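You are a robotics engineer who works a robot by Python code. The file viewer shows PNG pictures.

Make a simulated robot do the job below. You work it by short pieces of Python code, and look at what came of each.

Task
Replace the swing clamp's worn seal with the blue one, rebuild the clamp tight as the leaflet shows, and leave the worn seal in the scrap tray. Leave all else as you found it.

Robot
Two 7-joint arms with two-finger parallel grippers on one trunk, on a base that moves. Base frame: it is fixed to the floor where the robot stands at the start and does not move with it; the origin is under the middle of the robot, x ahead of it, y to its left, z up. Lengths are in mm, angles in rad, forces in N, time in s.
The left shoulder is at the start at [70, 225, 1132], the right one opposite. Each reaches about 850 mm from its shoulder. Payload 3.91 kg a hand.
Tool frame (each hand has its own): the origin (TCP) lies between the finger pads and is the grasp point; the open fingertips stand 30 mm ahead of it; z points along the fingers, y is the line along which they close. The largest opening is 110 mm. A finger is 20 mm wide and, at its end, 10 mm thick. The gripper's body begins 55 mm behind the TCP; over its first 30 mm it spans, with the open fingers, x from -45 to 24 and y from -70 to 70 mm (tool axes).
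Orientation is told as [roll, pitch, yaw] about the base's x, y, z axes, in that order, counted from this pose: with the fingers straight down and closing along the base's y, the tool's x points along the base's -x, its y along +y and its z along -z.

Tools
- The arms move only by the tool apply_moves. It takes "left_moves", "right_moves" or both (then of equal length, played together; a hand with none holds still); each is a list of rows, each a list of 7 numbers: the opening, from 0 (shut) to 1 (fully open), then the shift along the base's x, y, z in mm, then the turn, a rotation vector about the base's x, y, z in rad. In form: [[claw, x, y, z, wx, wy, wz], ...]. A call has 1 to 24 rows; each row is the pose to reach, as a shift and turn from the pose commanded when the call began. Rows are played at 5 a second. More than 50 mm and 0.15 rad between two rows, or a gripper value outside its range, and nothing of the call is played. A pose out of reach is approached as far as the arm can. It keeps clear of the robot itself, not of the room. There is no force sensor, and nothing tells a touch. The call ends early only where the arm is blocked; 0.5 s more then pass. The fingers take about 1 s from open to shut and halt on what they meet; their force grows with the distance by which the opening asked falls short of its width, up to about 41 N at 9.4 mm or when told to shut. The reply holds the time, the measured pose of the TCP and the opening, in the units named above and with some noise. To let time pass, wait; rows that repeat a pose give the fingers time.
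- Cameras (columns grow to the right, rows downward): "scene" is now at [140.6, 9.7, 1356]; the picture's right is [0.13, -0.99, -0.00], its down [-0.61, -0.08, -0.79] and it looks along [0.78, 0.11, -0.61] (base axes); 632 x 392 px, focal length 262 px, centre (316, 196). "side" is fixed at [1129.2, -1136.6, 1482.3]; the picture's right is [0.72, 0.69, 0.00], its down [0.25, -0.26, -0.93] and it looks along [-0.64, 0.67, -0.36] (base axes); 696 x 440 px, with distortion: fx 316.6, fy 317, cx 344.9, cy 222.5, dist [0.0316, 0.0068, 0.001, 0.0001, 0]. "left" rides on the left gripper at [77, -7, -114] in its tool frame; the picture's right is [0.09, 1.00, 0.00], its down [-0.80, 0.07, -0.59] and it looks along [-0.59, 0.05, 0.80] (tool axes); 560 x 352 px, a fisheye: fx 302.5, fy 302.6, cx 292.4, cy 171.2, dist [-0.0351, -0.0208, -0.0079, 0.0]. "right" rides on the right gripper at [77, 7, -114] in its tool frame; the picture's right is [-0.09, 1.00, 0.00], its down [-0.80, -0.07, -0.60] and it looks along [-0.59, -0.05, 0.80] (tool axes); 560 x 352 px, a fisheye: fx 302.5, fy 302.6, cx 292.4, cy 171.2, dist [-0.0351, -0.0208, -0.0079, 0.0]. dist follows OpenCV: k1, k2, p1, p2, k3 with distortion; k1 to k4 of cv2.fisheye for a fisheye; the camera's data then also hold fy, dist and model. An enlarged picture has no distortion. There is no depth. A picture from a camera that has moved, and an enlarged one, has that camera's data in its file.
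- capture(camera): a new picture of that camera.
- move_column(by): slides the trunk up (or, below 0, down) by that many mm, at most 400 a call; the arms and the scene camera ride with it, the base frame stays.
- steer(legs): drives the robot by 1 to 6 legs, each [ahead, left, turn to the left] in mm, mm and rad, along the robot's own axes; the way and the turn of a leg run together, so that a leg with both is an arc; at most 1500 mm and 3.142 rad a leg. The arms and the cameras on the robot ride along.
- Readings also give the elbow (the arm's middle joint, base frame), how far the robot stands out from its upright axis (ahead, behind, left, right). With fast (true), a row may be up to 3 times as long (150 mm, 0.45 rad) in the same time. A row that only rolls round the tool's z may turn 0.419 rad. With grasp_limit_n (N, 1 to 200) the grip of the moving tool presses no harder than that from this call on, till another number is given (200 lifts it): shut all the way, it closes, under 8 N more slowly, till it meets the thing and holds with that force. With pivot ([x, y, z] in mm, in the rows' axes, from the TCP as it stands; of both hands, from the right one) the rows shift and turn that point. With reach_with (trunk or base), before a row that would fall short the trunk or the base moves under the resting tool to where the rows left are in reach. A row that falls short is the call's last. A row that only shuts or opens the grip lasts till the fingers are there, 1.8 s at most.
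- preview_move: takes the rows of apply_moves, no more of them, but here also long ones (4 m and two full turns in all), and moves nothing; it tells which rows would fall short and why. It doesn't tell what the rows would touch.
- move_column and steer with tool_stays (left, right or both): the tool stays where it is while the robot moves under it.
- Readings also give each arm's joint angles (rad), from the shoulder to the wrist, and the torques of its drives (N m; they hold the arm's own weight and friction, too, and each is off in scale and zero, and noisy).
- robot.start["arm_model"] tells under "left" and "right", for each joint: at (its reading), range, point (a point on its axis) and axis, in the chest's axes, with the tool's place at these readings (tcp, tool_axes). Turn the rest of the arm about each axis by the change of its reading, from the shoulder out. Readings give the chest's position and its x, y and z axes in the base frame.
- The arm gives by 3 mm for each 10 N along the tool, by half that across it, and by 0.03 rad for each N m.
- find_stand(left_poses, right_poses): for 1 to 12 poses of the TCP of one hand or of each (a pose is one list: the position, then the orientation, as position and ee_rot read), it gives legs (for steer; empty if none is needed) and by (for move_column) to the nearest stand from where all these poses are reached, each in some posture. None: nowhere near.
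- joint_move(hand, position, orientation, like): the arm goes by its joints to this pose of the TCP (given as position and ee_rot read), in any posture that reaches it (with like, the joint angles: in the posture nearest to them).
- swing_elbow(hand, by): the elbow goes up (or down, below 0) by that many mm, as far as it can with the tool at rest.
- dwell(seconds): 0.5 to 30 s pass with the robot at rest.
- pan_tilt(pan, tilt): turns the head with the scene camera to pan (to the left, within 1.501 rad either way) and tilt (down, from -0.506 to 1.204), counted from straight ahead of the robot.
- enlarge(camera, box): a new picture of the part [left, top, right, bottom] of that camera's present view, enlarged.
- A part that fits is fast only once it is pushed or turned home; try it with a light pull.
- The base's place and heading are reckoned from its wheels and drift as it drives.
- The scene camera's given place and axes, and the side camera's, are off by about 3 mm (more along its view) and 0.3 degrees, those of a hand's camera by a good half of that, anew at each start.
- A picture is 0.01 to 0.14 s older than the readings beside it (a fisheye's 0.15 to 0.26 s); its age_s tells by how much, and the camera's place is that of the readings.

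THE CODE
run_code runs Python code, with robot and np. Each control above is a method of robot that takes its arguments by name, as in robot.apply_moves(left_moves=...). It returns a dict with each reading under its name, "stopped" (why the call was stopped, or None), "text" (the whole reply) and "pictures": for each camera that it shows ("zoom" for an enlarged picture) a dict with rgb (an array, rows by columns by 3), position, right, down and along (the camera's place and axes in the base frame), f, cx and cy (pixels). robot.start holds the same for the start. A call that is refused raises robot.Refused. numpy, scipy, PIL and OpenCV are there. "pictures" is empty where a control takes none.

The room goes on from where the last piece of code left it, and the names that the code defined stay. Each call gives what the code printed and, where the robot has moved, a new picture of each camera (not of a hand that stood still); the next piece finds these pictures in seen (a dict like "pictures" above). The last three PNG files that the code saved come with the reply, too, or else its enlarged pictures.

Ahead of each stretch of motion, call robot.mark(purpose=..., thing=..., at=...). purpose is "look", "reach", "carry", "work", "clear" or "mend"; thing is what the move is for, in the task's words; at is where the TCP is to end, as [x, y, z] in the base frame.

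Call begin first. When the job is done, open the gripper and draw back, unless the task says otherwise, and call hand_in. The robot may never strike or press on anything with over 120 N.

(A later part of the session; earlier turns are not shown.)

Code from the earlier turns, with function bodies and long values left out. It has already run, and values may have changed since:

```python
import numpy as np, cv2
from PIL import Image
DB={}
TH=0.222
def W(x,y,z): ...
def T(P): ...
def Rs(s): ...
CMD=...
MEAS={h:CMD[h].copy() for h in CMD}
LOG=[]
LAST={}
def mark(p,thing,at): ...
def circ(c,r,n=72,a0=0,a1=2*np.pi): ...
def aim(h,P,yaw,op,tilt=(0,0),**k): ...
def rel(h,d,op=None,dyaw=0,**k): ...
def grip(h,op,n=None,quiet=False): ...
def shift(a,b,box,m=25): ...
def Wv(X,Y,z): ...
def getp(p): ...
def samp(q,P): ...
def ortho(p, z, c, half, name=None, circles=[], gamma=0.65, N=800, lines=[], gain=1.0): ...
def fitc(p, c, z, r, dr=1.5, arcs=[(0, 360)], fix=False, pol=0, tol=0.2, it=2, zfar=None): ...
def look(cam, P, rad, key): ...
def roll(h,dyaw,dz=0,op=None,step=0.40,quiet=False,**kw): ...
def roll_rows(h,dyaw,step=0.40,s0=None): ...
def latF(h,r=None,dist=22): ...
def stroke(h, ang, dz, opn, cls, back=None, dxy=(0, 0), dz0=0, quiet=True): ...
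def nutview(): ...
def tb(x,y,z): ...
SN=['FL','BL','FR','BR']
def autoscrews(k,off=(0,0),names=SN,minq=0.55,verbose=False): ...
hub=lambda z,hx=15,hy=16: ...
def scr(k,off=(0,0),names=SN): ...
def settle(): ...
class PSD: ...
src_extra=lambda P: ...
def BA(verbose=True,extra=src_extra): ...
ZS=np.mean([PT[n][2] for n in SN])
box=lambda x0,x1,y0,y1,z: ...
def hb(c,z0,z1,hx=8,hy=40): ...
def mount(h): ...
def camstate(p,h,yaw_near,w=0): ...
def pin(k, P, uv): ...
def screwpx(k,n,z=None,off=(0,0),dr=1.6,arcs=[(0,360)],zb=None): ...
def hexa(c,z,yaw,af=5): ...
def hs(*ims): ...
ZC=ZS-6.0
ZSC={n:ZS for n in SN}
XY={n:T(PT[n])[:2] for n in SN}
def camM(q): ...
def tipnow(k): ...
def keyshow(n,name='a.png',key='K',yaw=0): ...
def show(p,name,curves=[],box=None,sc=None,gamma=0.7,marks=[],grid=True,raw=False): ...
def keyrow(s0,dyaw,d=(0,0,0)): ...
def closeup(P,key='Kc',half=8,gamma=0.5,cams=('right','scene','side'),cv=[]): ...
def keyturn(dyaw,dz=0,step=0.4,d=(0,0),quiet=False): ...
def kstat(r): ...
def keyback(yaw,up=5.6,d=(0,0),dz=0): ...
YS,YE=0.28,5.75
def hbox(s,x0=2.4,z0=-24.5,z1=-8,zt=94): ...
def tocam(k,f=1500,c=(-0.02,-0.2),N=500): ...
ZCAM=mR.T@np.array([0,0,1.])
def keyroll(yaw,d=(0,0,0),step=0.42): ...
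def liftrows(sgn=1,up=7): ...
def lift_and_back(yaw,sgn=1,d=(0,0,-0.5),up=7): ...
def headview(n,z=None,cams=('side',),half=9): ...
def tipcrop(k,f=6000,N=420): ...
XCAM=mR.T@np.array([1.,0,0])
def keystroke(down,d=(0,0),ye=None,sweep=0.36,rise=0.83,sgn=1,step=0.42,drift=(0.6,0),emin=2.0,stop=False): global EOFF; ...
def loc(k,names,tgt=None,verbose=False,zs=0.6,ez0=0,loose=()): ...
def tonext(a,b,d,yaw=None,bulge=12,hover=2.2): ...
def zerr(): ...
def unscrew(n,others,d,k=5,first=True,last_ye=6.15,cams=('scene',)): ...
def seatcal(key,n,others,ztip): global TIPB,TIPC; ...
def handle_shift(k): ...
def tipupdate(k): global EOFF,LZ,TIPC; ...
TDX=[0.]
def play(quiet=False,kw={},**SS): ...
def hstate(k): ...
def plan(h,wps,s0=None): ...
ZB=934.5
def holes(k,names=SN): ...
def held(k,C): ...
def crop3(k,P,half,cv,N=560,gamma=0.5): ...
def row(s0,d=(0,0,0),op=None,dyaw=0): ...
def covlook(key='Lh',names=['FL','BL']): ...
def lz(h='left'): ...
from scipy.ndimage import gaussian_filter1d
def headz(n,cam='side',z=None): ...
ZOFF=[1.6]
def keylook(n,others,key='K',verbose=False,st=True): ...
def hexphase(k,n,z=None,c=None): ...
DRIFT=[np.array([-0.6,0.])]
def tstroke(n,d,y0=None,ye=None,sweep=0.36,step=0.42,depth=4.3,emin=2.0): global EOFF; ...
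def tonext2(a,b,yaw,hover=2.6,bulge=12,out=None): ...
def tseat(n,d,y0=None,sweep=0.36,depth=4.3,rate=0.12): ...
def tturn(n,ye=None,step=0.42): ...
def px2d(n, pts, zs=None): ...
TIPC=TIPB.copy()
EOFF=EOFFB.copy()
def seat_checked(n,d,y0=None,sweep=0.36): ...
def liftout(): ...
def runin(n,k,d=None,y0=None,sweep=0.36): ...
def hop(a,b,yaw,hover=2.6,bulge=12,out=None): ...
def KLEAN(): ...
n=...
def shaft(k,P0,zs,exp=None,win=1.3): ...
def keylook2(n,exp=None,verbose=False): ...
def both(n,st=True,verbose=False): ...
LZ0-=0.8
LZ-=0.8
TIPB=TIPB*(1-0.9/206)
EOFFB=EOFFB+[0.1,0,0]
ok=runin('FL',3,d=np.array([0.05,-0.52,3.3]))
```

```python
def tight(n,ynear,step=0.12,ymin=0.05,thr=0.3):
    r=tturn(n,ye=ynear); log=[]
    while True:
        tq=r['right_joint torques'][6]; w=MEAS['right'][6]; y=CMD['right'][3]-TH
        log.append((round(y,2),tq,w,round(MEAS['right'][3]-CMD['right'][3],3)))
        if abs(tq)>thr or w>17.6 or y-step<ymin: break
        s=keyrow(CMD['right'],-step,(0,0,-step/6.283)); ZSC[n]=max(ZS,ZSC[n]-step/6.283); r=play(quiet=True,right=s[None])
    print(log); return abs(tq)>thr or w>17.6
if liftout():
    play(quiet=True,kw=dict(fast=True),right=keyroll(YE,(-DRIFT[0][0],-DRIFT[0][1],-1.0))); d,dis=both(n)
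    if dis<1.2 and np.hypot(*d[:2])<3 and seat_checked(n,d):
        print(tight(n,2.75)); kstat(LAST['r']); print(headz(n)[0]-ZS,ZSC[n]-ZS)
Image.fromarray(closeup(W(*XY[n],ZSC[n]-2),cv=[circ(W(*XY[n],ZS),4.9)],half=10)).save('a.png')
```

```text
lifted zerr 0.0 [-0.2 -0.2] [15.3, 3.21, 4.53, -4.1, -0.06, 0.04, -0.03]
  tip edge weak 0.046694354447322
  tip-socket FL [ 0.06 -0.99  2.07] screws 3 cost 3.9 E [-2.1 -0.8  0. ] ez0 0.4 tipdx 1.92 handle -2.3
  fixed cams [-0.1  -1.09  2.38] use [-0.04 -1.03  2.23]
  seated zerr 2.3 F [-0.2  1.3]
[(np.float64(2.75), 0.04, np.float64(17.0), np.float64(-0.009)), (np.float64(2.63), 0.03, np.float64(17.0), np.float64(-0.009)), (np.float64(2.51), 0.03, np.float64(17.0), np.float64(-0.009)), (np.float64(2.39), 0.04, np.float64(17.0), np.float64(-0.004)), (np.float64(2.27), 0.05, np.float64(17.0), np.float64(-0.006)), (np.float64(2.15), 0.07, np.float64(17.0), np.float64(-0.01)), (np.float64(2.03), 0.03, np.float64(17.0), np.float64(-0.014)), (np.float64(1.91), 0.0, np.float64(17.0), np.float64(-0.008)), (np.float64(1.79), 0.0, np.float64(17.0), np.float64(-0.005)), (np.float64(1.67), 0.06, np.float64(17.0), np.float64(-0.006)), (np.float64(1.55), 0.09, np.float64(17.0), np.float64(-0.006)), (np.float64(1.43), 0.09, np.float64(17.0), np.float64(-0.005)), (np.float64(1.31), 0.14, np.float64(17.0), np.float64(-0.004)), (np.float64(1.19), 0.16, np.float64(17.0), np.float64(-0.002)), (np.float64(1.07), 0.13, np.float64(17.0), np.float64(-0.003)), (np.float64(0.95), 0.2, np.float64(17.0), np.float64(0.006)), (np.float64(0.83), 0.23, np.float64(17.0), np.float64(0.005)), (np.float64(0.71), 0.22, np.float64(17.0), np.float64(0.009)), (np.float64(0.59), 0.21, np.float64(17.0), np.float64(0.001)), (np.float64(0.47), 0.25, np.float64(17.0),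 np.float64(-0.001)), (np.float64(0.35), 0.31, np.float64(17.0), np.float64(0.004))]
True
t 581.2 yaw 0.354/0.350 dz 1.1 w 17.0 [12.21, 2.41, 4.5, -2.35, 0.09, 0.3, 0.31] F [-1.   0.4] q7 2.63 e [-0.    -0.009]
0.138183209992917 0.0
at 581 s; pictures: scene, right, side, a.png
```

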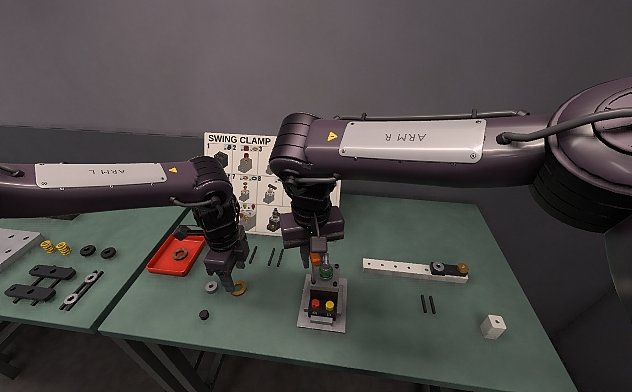

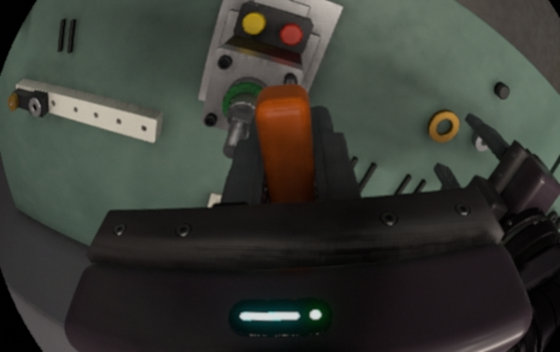

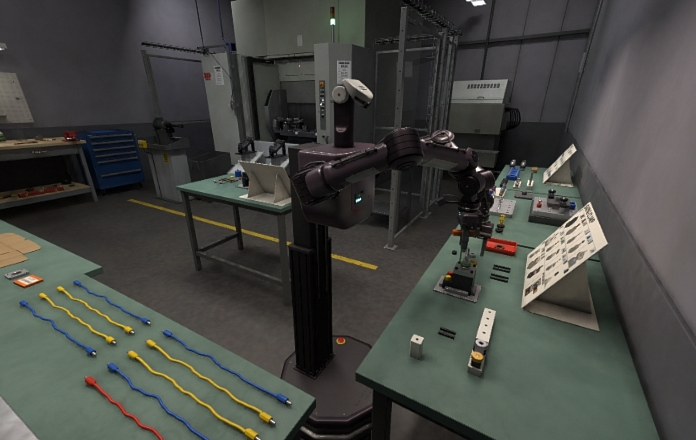

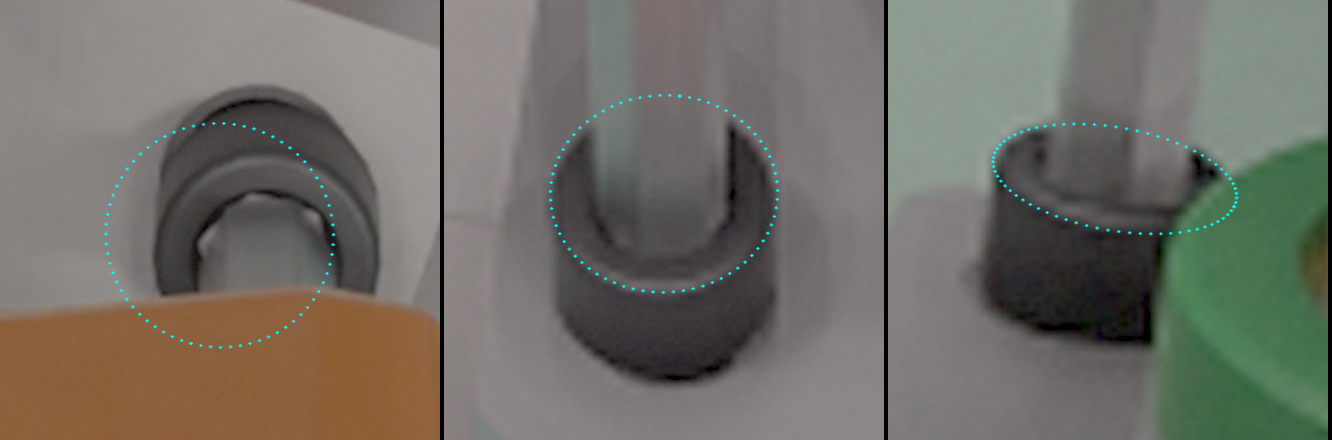

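```python
for c,m,r in LOG:
    kr=T(c['right'][:3])
    if 115<r['t']<156 and abs(kr[0])<40: print(r['t'],kr.round(1),round(c['right'][3]-TH,2),round(m['right'][3]-c['right'][3],3),r['right_joint torques'][6],m['right'][6])
print(robot.start['arm_model']['right']['range'])
print('nut')
for c,m,r in LOG:
    kr=T(c['left'][:3])
    if 20<r['t']<60 and abs(kr[0])<20 and abs(kr[1])<20: print(r['t'],kr.round(1),round(c['left'][3]-TH,2),round(m['left'][3]-c['left'][3],3),r['left_joint torques'][6],m['left'][6])
```

```text
127.9 [ -24.4  -24.  1067.7] 0.53 0.005 -0.04 17.3
128.4 [ -24.4  -24.  1067.7] 0.53 0.006 -0.03 17.3
129.8 [ -21.6  -21.8 1048.7] 0.53 -0.003 -0.03 17.3
130.3 [ -21.6  -21.8 1048.7] 0.53 -0.003 -0.01 17.3
130.8 [ -23.4  -22.  1048.7] 0.53 -0.003 0.03 17.3
131.3 [ -23.4  -22.  1048.7] 0.53 -0.003 0.0 17.3
132.1 [ -23.4  -21.8 1043.1] 0.53 -0.003 0.03 17.3
132.6 [ -23.4  -21.8 1043.1] 0.53 -0.003 0.01 17.3
133.9 [ -23.3  -21.4 1043.1] 0.53 -0.006 -0.05 17.3
134.4 [ -23.3  -21.4 1043.1] 0.53 -0.006 -0.02 17.3
135.8 [ -23.9  -21.1 1043.1] 0.83 -0.007 -0.01 17.3
136.3 [ -23.9  -21.1 1043.1] 0.83 -0.008 0.01 17.3
137.6 [ -24.4  -20.9 1043.1] 1.05 -0.003 0.04 17.3
138.1 [ -24.4  -20.9 1043.1] 1.05 -0.003 -0.01 17.3
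138.8 [ -24.7  -20.8 1041.5] 1.17 0.002 -0.02 17.3
139.6 [ -25.   -20.8 1041.5] 1.31 -0.006 -0.08 17.3
140.4 [ -25.3  -20.8 1041.5] 1.45 -0.003 -0.07 17.3
141.2 [ -25.7  -20.8 1041.5] 1.59 -0.003 -0.05 17.3
141.7 [ -25.7  -20.8 1041.5] 1.59 -0.003 -0.04 17.3
142.8 [ -27.3  -24.  1041.9] 3.19 0.002 -0.02 17.3
144.1 [ -25.   -25.9 1042.1] 4.49 0.004 -0.03 17.3
145.4 [ -22.6  -24.2 1042.3] 5.75 0.001 -0.05 17.3
145.9 [ -22.6  -24.2 1042.3] 5.75 0.001 0.01 17.3
149.5 [ -22.8  -22.3 1048.9] 0.28 0.004 -0.05 17.3
150.0 [ -22.8  -22.3 1048.9] 0.28 0.002 -0.05 17.3
154.0 [ -22.6  -24.2 1046.1] 5.75 0.004 -0.03 17.3
154.5 [ -22.6  -24.2 1046.1] 5.75 0.008 -0.01 17.3
155.5 [ -22.7  -24.4 1053.1] 5.68 0.003 -0.04 17.3
[[-1.15192, 2.96706], [-0.40143, 2.56563], [-2.56563, 2.56563], [0.03491, 2.51327], [-1.46608, 1.46608], [-2.00713, 2.00713], [-3.00197, 3.00197]]
nut
23.3 [   3.4   -1.2 1051.4] -1.57 -0.0 0.14 46.5
24.1 [   3.7   -1.3 1028.9] -1.57 -0.003 0.2 40.5
25.2 [   3.7   -1.3 1028.9] -1.57 -0.003 0.09 28.9
26.3 [   3.7   -1.3 1028.9] -1.21 0.002 0.25 28.9
27.3 [   3.7   -1.3 1029.2] -0.01 -0.0 0.23 28.9
32.1 [   3.4   -0.9 1029.2] -5.71 -0.004 0.18 28.8
35.6 [   3.4   -0.9 1030.6] -0.01 0.001 0.12 28.8
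40.3 [   3.4   -0.9 1030.6] -5.76 -0.003 0.14 28.8
43.8 [   3.4   -0.9 1032.2] -0.01 0.004 0.17 28.7
48.5 [   3.4   -0.9 1032.2] -5.76 0.001 0.14 28.7
51.9 [   3.4   -0.9 1033.8] -0.01 -0.0 0.08 28.4
56.7 [   3.4   -0.9 1033.8] -5.76 -0.002 0.12 28.5
at 581 s; pictures: none, as the robot has not moved
```

```python
def more(n,step=0.11,q7max=2.93,thr=0.6):
    log=[]; r=LAST['r']
    while r['right_joint angles'][6]+step*0.9<q7max+0.02:
        s=keyrow(CMD['right'],-step,(0,0,0)); r=play(quiet=True,right=s[None])
        tq=r['right_joint torques'][6]; w=float(MEAS['right'][6]); log.append((round(float(CMD['right'][3]-TH),2),tq,w,round(float(MEAS['right'][3]-CMD['right'][3]),3),r['right_joint angles'][6]))
        if abs(tq)>thr or w>17.6: break
    print(log)
more('FL')
Image.fromarray(closeup(W(*XY[n],ZSC[n]-2),cv=[circ(W(*XY[n],ZS),4.9)],half=10)).save('a.png')
```

```text
[(0.24, 0.3, 17.0, 0.008, 2.721), (0.13, 0.33, 17.0, 0.006, 2.817), (0.02, 0.31, 17.0, 0.0, 2.93)]
at 583 s; pictures: scene, right, side, a.png
```

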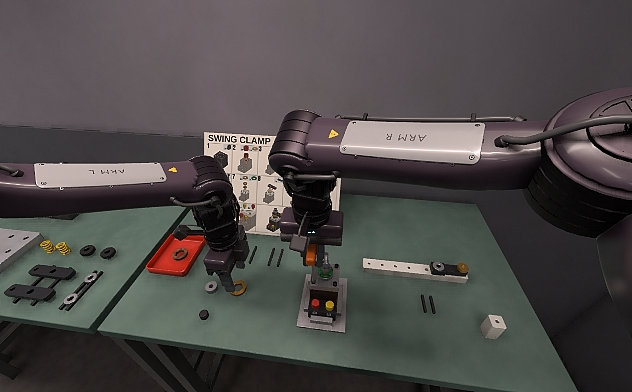

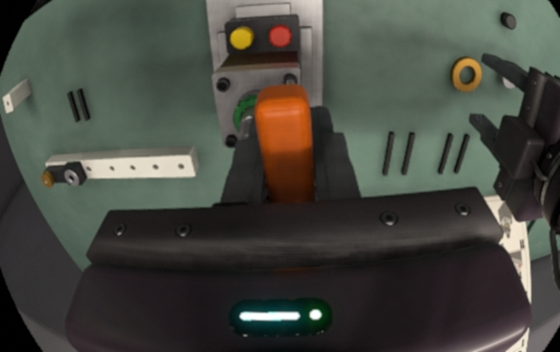

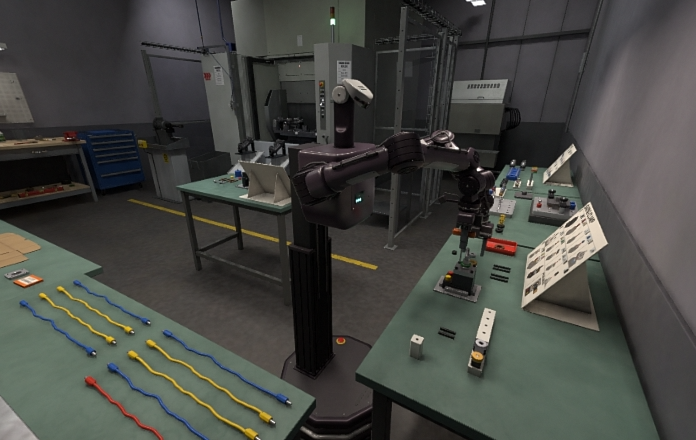

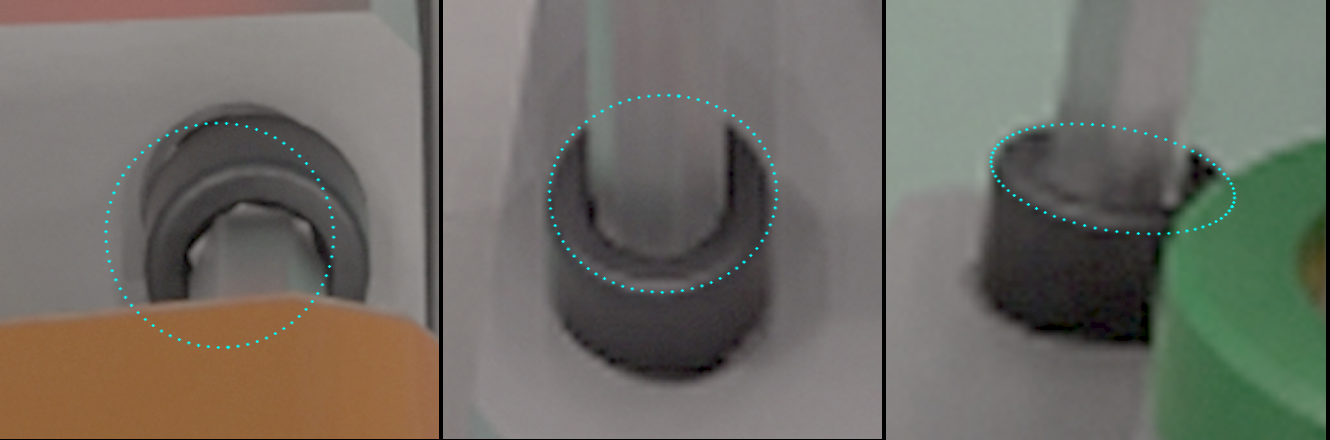

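```python
def liftout(un=0.08):
    s0=CMD['right'].copy()
    play(quiet=True,right=np.array([keyrow(s0,a*un/0.08,(0,0,z)) for a,z in[(0.06,0.5),(0.08,1.8),(0.08,3.4),(0.08,5),(0.08,7),(0.08,7.5)]])); ze=zerr()-ZOFF[0]; F=latF('right',dist=94)
    if ze<-1.8: ze=(ze+zerr()-ZOFF[0])/2
    print('  lifted zerr %.1f'%ze,F,LAST['r']['right_joint torques']); return ze>-2.0
def steps(n,step=0.2,total=1.6,thr=0.55,q7max=2.93):
    log=[]; r=LAST['r']; t=0
    while r['right_joint angles'][6]+step*0.9<q7max+0.02 and t<total-1e-6:
        k=int(np.ceil(step/0.14)); s0=CMD['right'].copy(); r=play(quiet=True,right=np.array([keyrow(s0,-step*f) for f in np.arange(1,k+1)/k])); t+=step
        tq=r['right_joint torques'][6]; w=float(MEAS['right'][6]); log.append((round(float(CMD['right'][3]-TH),2),tq,w,round(float(MEAS['right'][3]-CMD['right'][3]),3)))
        if abs(tq)>thr or w>17.5: break
    print(log); return abs(tq)>thr or w>17.5
if liftout():
    play(quiet=True,kw=dict(fast=True),right=keyroll(3.42,(0,0,-1.0))); d,dis=both(n); keyshow(n)
    if dis<1.2 and np.hypot(*d[:2])<3:
        r=tseat(n,d,sweep=0.3); print('zerr',zerr()-ZOFF[0],r['right_joint torques'][6],MEAS['right'][6])
        if abs(r['right_joint torques'][6])<0.55: steps(n,0.13,0.8)
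Image.fromarray(closeup(W(*XY[n],ZSC[n]-2),cv=[circ(W(*XY[n],ZS),4.9)],half=10)).save('b.png')
```

```text
lifted zerr -0.7 [0.2 0.1] [14.96, 3.9, 4.96, -3.6, 0.04, -0.06, -0.03]
  tip edge weak 0.03763687594552595
  tip-socket FL [-1.69  0.33  2.78] screws 3 cost 11.6 E [-0.7 -0.5 -2.7] ez0 -2.0 tipdx 1.92 handle 4.5
  fixed cams [-1.39  0.78  3.43] use [-1.5   0.56  3.11]
zerr 2.703142674978062 0.27 17.0
[(2.99, 0.32, 17.0, 0.008), (2.86, 0.42, 17.0, 0.015), (2.73, 0.44, 17.0, 0.017), (2.6, 0.44, 17.1, 0.013), (2.47, 0.34, 17.1, 0.013), (2.34, 0.42, 17.1, 0.012), (2.21, 0.49, 17.1, 0.017)]
at 593 s; pictures: scene, right, side, a.png, b.png
```

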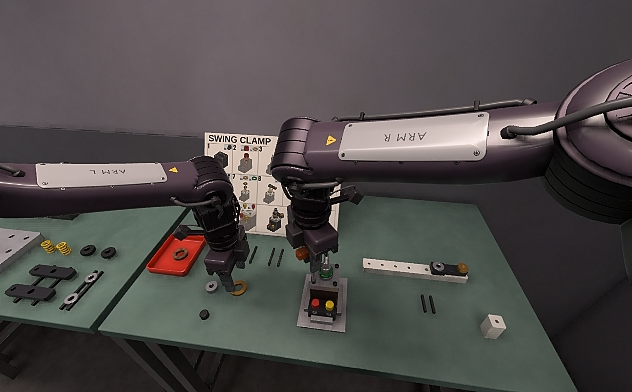

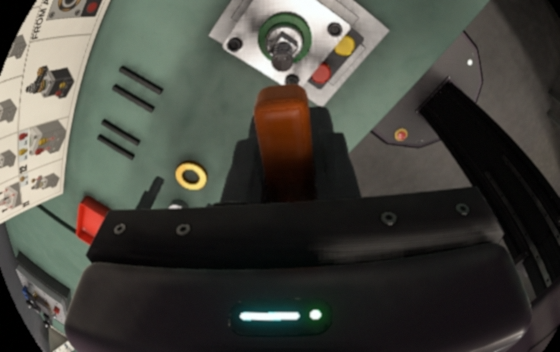

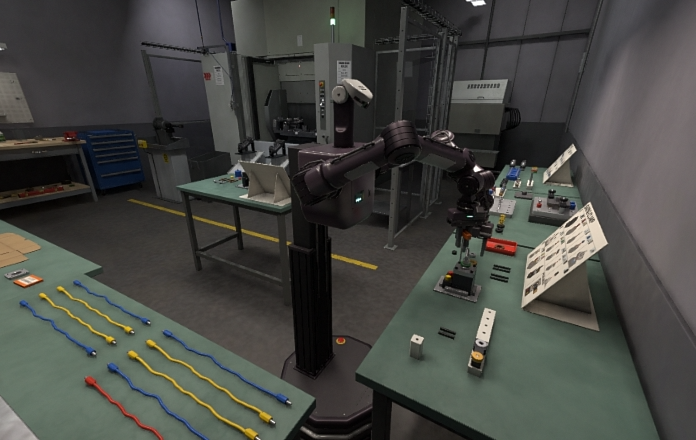

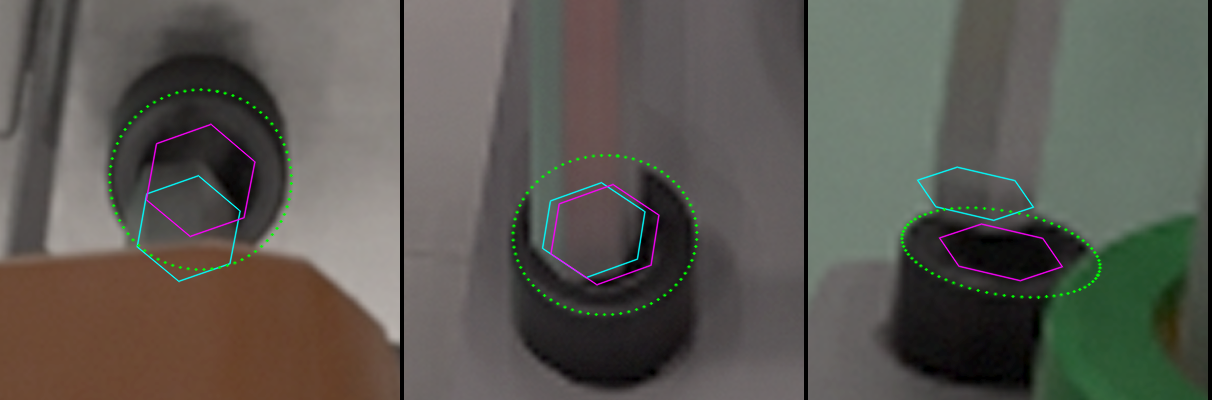

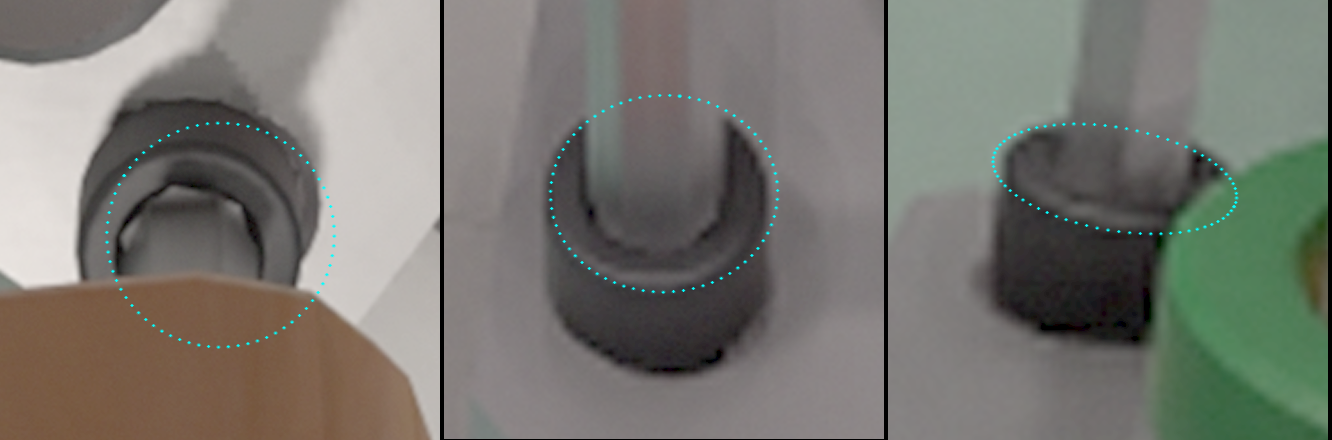

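```python
def hop_arc(a,b,yaw,sg,hover=2.6):
    s0=CMD['right'].copy(); a0=np.arctan2(XY[a][1],XY[a][0]); dz=ZSC[b]+hover-(s0[2]-LZ+ZOFF[0]); dy=TH+yaw-s0[3]; n=max(10,int(np.ceil(abs(dy)/0.42))); S=[]
    for f in np.arange(1,n+1)/n:
        g=0.5-0.5*np.cos(np.pi*min(1,f*1.05)); an=a0+sg*np.pi*g; xy=(33.95+5*np.sin(np.pi*g))*np.array([np.cos(an),np.sin(an)])-XY[a]-DRIFT[0]*g
        S.append(keyrow(s0,dy*f,(xy[0],xy[1],dz*f+7*np.sin(np.pi*f))))
    return np.array(S)
ZSC['FL']=ZS
mark('reach','cover screw (back right) with the hex key',W(*XY['BR'],ZSC['BR']+2.6+LZ))
if liftout(0.09):
    S=hop_arc('FL','BR',YE,+1); print([(T(s[:3]+Rs(s)@EOFF)-[0,0,LZ]).round(0).tolist() for s in S])
    r=play(kw=dict(fast=True),right=S); n='BR'; d,dis=both(n); print(d,dis); keyshow(n)
```

```text
lifted zerr 0.5 [-0.2 -0.1] [14.79, 3.76, 4.3, -4.67, -0.04, 0.04, -0.05]
[[-24.0, 21.0, 958.0], [-29.0, 15.0, 960.0], [-34.0, 2.0, 962.0], [-33.0, -16.0, 963.0], [-21.0, -31.0, 963.0], [-3.0, -38.0, 963.0], [13.0, -36.0, 962.0], [22.0, -30.0, 960.0], [26.0, -25.0, 958.0], [27.0, -25.0, 956.0]]
right t 596.4 T [  27.59  -22.34 1046.9 ] yawT 5.742 tilt [ 0.    -0.003] w 17.0 | err [-2.57  3.45  1.29] [-0.008 -0.001 -0.002] q [ 2.26 -0.12 -2.39  1.38 -0.77  0.82 -2.62]
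  tip edge weak 0.03290323816010256
  tip-socket BR [1.38 0.93 1.17] screws 3 cost 10.0 E [-0.1 -0.  -1.3] ez0 -1.4 tipdx 1.92 handle -3.7
  fixed cams [0.79 1.97 1.03] use [1.09 0.92 1.1 ]
[1.092 0.919 1.103] 0.6045728143595109
at 597 s; pictures: scene, right, side, a.png
```

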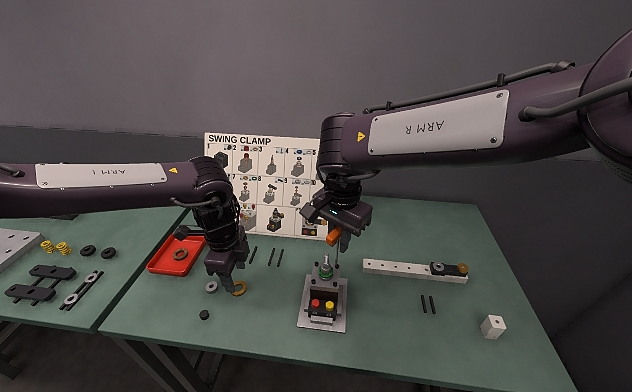

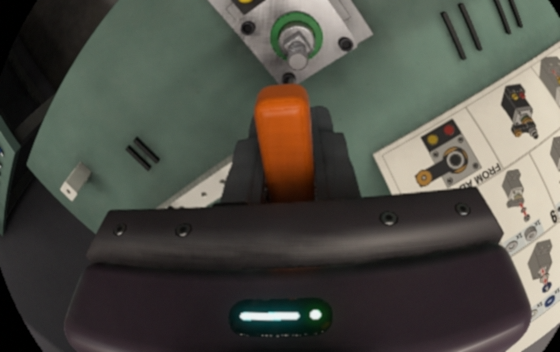

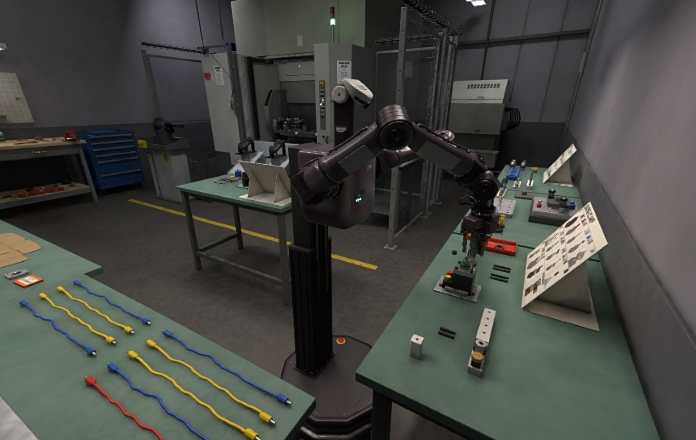

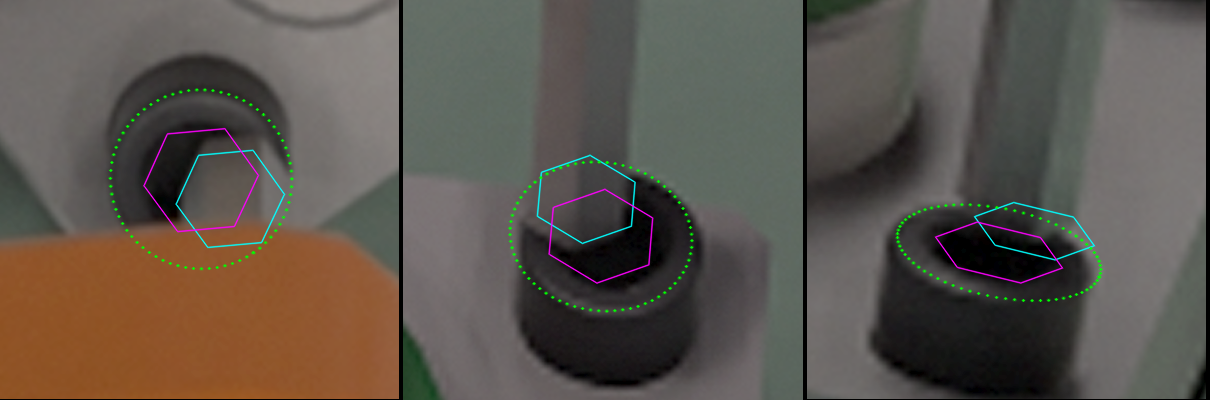

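```python
def tipupdate(k):
    global TIPC,EOFF,LZ
    slip=-handle_shift(k)/5.2; LZ=LZ0+slip; B=TIPB+slip*ZCAM
    p=DB[k]; f=6000; N=420; c=(0.0,-0.30); v=(np.arange(N)-N/2)/f+c[1]; u=(np.arange(172,222)-N/2)/f
    U,V=np.meshgrid(u,v); V=V-0.085*(U-u.mean())
    im=cv2.remap(p['rgb'],(U*p['f']+p['cx']-0.5).astype(np.float32),(V*p['f']+p['cy']-0.5).astype(np.float32),cv2.INTER_LINEAR).astype(float).mean(1)
    g=gaussian_filter1d(np.sqrt(im.mean(1)),2.5,order=1); org=[j for j in range(170,N) if im[j,0]-im[j,2]>30 and im[j,0]>1.4*im[j,1]]; hi=(org[0] if len(org) else 300)-12
    row=lambda b:(b[1]/b[2]-c[1])*f+N/2+4
    b=B+2.5*XCAM; rowb=row(b); per=row(b+XCAM)-rowb; row0=rowb+TDX[0]*per
    lo=int(max(5,row0-45)); hi=int(min(hi,row0+45)); j=lo+int(np.argmax(g[lo:hi]))
    if g[j]<0.05: print('  tip edge weak',g[j])
    else: TDX[0]=(j-rowb)/per
    TIPC=B+TDX[0]*XCAM; EOFF=EOFFB+[TDX[0],0,0]; return TDX[0]
d,dis=both(n,st=False,verbose=True); keyshow(n); Image.fromarray(tipcrop('K')).save('c.png'); print(LZ,EOFF)
look('side',W(0,0,945),50,'Dh'); look('scene',W(0,0,945),50,'Sh')
cv=[box(-32,32,-32,32,ZC),box(-32,32,-32,32,ZB),circ(W(0,0,964.6),17)]+[circ(W(*XY[m],ZSC[m]),4.85) for m in SN]
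Image.fromarray(hs(crop3('Dh',W(0,0,945),50,cv,N=700),crop3('Sh',W(0,0,945),50,cv,N=700))).save('b.png')
```

```text
tip-socket BR [0.66 1.36 1.13] screws 3 cost 10.6 E [-0.1  0.  -1.3] ez0 -1.4 tipdx 2.77 handle -3.6
side [[-0.08 -0.45 -0.58 -0.58 -0.55 -0.58 -0.58 -0.68 -0.73]
 [ 5.95  5.2   5.45  5.65  5.5   5.55  5.55  5.75  5.75]
 [ 0.21  0.23  0.25  0.25  0.2   0.22  0.26  0.24  0.6 ]] head 0.38 0.92
scene [[1.37 1.27 1.25 1.3  1.37 1.3  1.27 1.32 1.22]
 [5.35 5.15 5.1  5.1  4.95 4.9  4.95 4.95 4.95]
 [0.22 0.21 0.23 0.28 0.17 0.13 0.15 0.14 0.15]] head -0.66 0.78
  fixed cams [0.73 1.99 1.05] use [0.7  1.67 1.09]
91.30752540723093 [ 4.25 -0.6   0.  ]
at 597 s; pictures: a.png, c.png, b.png
```

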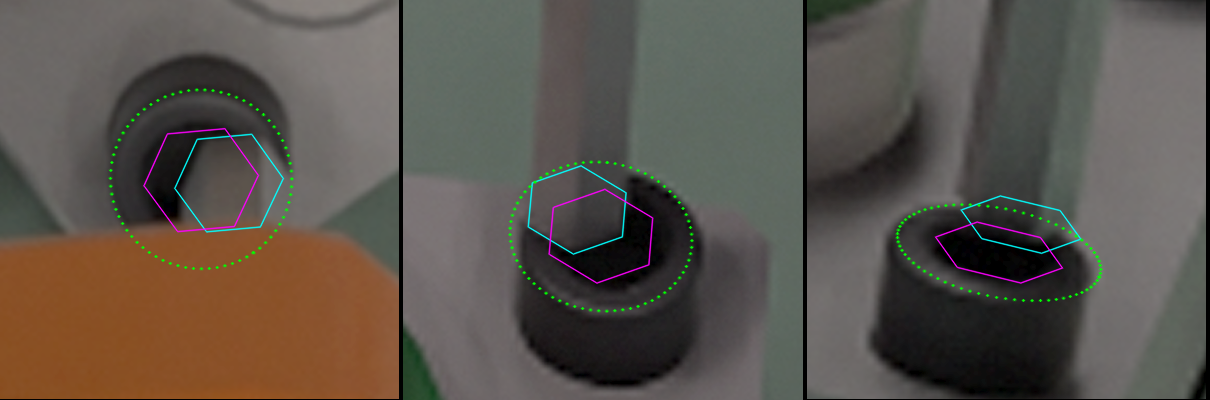

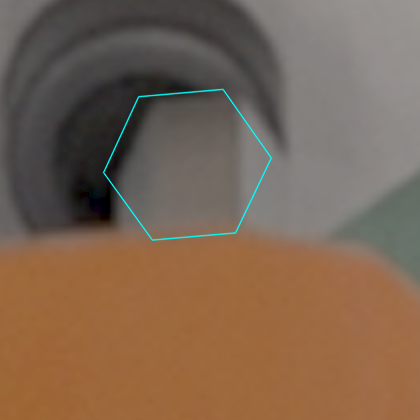

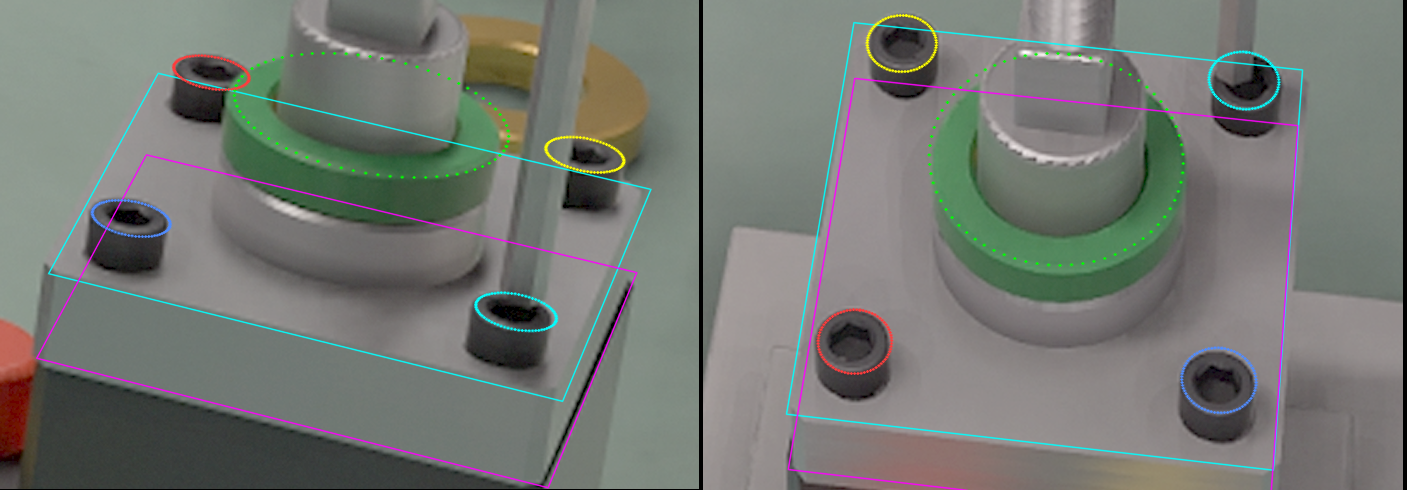

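```python
L=[box(-32,32,-32,32,ZC)]
a=ortho('SK1',ZC,(0,0),42,None,lines=L,N=640,gamma=0.55); b=ortho('Sh',ZC,(0,0),42,None,lines=L,N=640,gamma=0.55)
Image.fromarray(hs(a,b)).save('a.png')
Image.fromarray(hs(crop3('DK1',W(0,0,945),50,[],N=700),crop3('Dh',W(0,0,945),50,[],N=700))).save('b.png')
for k in('SK1','Sh','DK1','Dh'):
    print(k,'green',fitc(k,(0,0),964.6,17,dr=1.6,zfar=957,fix=True).round(2),[fitc(k,XY[m],ZS if k[1]=='K' else ZSC[m],4.85,dr=1.3,zfar=ZS-6,fix=True,pol=1).round(2)[[0,1,3]].tolist() for m in SN])
```

```text
SK1 green [-0.05 -0.02 17.    0.36] [[-24.1, 24.13, 0.57], [24.54, 24.61, 0.14], [-24.26, -24.29, 1.0], [23.64, -25.38, 0.38]]
Sh green [-0.72 -0.62 17.    0.71] [[-24.14, 24.17, 0.8], [24.38, 23.64, 1.0], [-24.58, -24.09, 0.81], [24.07, -24.53, 0.76]]
DK1 green [ 0.31  0.19 17.    0.39] [[-23.54, 25.07, 0.52], [24.18, 24.61, 1.0], [-23.89, -23.6, 1.0], [23.98, -23.55, 0.71]]
Dh green [-0.89  0.2  17.    0.67] [[-23.61, 24.28, 0.75], [23.62, 25.35, 0.41], [-24.27, -23.39, 0.88], [23.33, -22.72, 0.55]]
at 597 s; pictures: a.png, b.png
```

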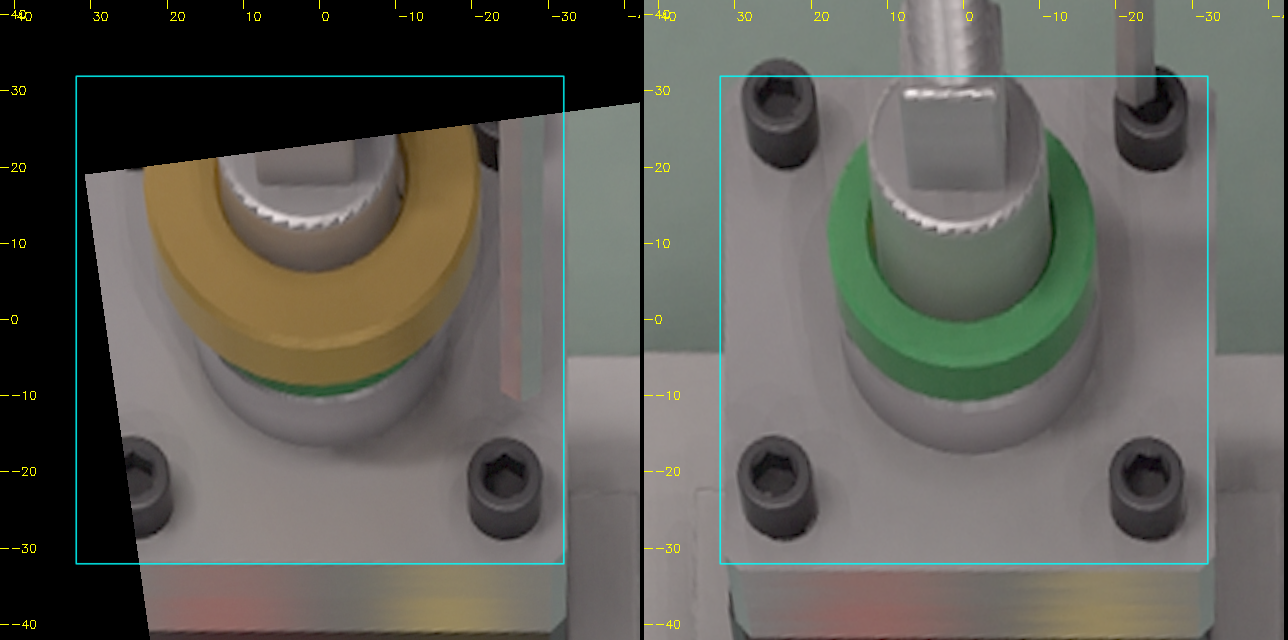

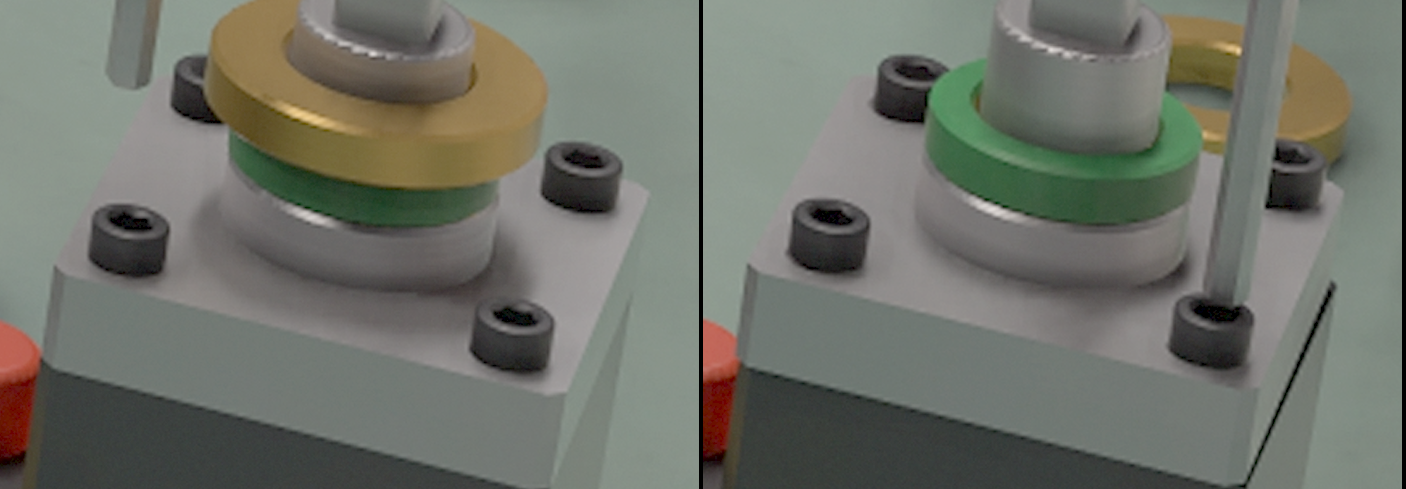

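```python
def pushback(emin=2.2,m=1.2):
    global EOFF
    e1=EOFF.copy(); e1[0]=max(emin,EOFF[0]-m) if EOFF[0]>emin else EOFF[0]; dP=Rs(CMD['right'])@(EOFF-e1); EOFF=e1; return dP
def tturn(n,ye=None,step=0.42,pb=False):
    ye=YS if ye is None else ye; s1=CMD['right'].copy()
    if pb: s1[:3]+=pushback()
    a=TH+ye-s1[3]; k=int(np.ceil(abs(a)/step)); dz=max(a/(2*np.pi),min(0,ZS-ZSC[n]))
    S=[keyrow(s1,a*f,(DRIFT[0][0]*f*abs(a)/5.1,DRIFT[0][1]*f*abs(a)/5.1,dz*f)) for f in np.arange(1,k+1)/k]
    r=play(quiet=True,kw=dict(fast=True),right=np.array(S)); ZSC[n]+=dz; return r
def finish(n,ys,thr=0.36):
    for i,y in enumerate(ys):
        r=tturn(n,ye=y,step=0.42 if i==0 else 0.2,pb=i==0); tq=r['right_joint torques'][6]; print('   yaw',y,'tq',tq,'w',MEAS['right'][6],'q7',r['right_joint angles'][6],'F',latF('right',dist=94))
        if tq>thr or MEAS['right'][6]>17.5: break
    return tq
def covercheck():
    look('side',W(0,0,945),50,'Dh'); look('scene',W(0,0,945),50,'Sh')
    for k in('Sh','Dh'): print(k,'green',fitc(k,(0,0),964.6,17,dr=1.6,zfar=957,fix=True).round(2))
    Image.fromarray(hs(crop3('Dh',W(0,0,945),50,[],N=700),ortho('Sh',ZC,(0,0),42,None,lines=[box(-32,32,-32,32,ZC)],N=490,gamma=0.55))).save('b.png')
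mark('work','cover screw (back right)',CMD['right'][:3]-[0,0,6])
DRIFT[0]=np.array([0.,0.])
if seat_checked(n,np.array([0.7,1.72,1.45])):
    finish(n,[1.2,0.5,-0.1])
covercheck()
```

```text
seated zerr 1.6 F [ 1.7 -0.6]
   yaw 1.2 tq 0.83 w 18.0 q7 1.595 F [-0.6 -2.1]
Sh green [-1.03 -0.98 17.    0.7 ]
Dh green [-0.87 -0.81 17.    0.64]
at 601 s; pictures: scene, right, side, b.png
```

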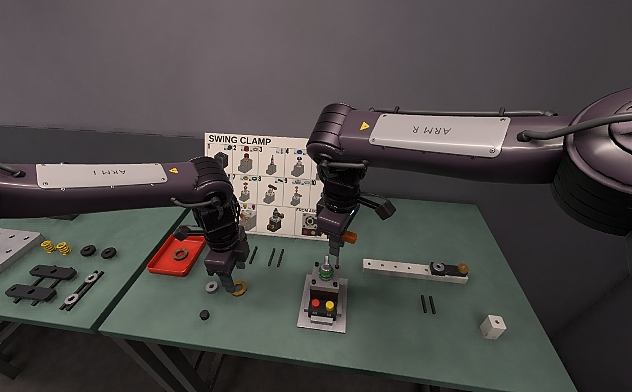

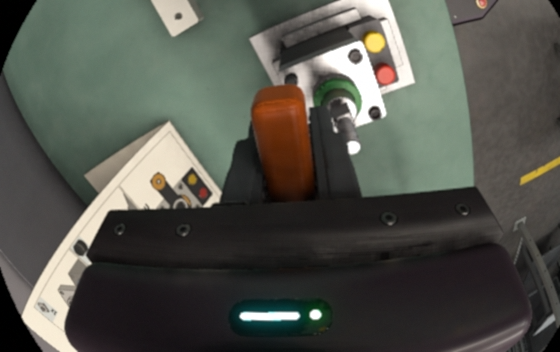

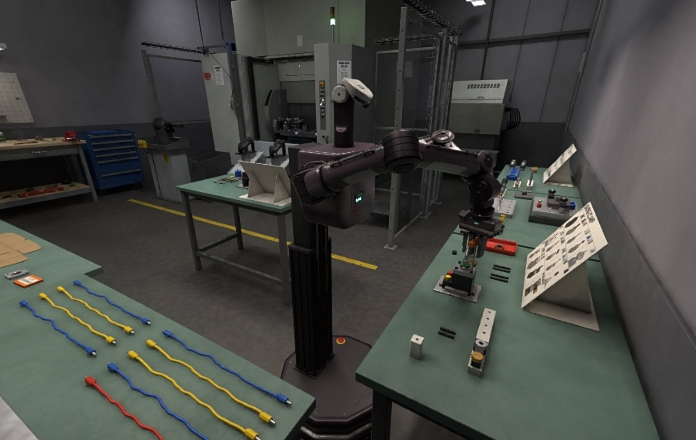

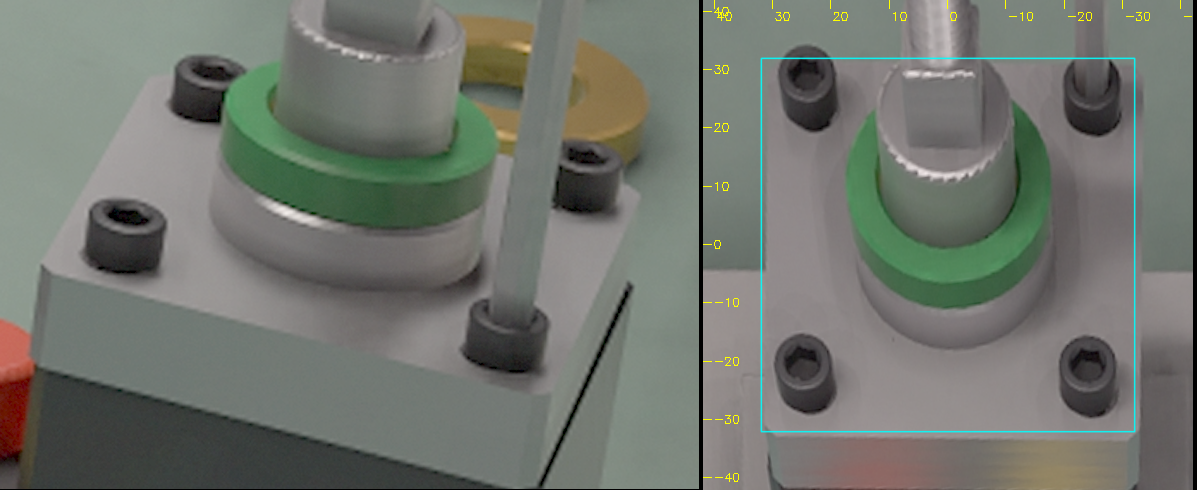

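```python
settle(); kstat(LAST['r'])
def tri(n,z):
    P=[]
    A=[];b=[]
    for cam in('side','scene'):
        look(cam,W(*XY[n],ZS),20,'t'+cam); k='t'+cam; q=getp(k); c0=T(q['position']); v=XY[n]-c0[:2]; L=np.linalg.norm(v); v/=L; tn=(c0[2]-z)/L; u=np.array([-v[1],v[0]])
        best=max([fitc(k,XY[n]+v*o,z,4.85,dr=1.2,zfar=z-6,fix=True,pol=1,tol=0.22) for o in(-1,0,1)],key=lambda c:c[3]); e=best[:2]-XY[n]
        A+=[np.r_[u,0],np.r_[v*tn,1]/np.hypot(1,tn)]; b+=[e@u,(e@v)*tn/np.hypot(1,tn)]; P.append(round(best[3],2))
    x=np.linalg.lstsq(np.array(A),np.array(b),rcond=None)[0]; return (x+[0,0,z-ZS]).round(2),P
for m in SN: print(m,tri(m,max(ZS,ZSC[m])),round(ZSC[m]-ZS,2))
ims=[]
for m in SN:
    look('side',W(*XY[m],ZS),20,'hv'); ims.append(crop3('hv',W(*XY[m],ZS-4),11,[circ(W(*XY[m],ZS),4.9)],N=440))
Image.fromarray(hs(*ims)).save('a.png')
look('side',W(0,-30,938),42,'Dg'); look('scene',W(-30,0,938),42,'Sg')
Image.fromarray(hs(crop3('Dg',W(0,-30,938),42,[],N=800),crop3('Sg',W(-30,0,938),42,[],N=800))).save('b.png')
```

```text
t 601.4 yaw 1.217/1.200 dz 2.6 w 18.1 [13.04, 3.78, 2.82, -3.62, -0.64, 0.03, 0.76] F [-0.7 -1.9] q7 1.599 e [ 0.002 -0.001]
FL (array([ 0.2 ,  0.23, -0.26]), [np.float64(0.75), np.float64(0.89)]) 0.0
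BL (array([ 0.14, -0.51,  0.77]), [np.float64(0.56), np.float64(0.87)]) 0.79
FR (array([-0.53,  0.05,  0.36]), [np.float64(0.73), np.float64(0.98)]) 0.65
BR (array([-0.71, -0.82,  0.36]), [np.float64(0.69), np.float64(0.72)]) 0.02
at 601 s; pictures: scene, side, a.png, b.png
```

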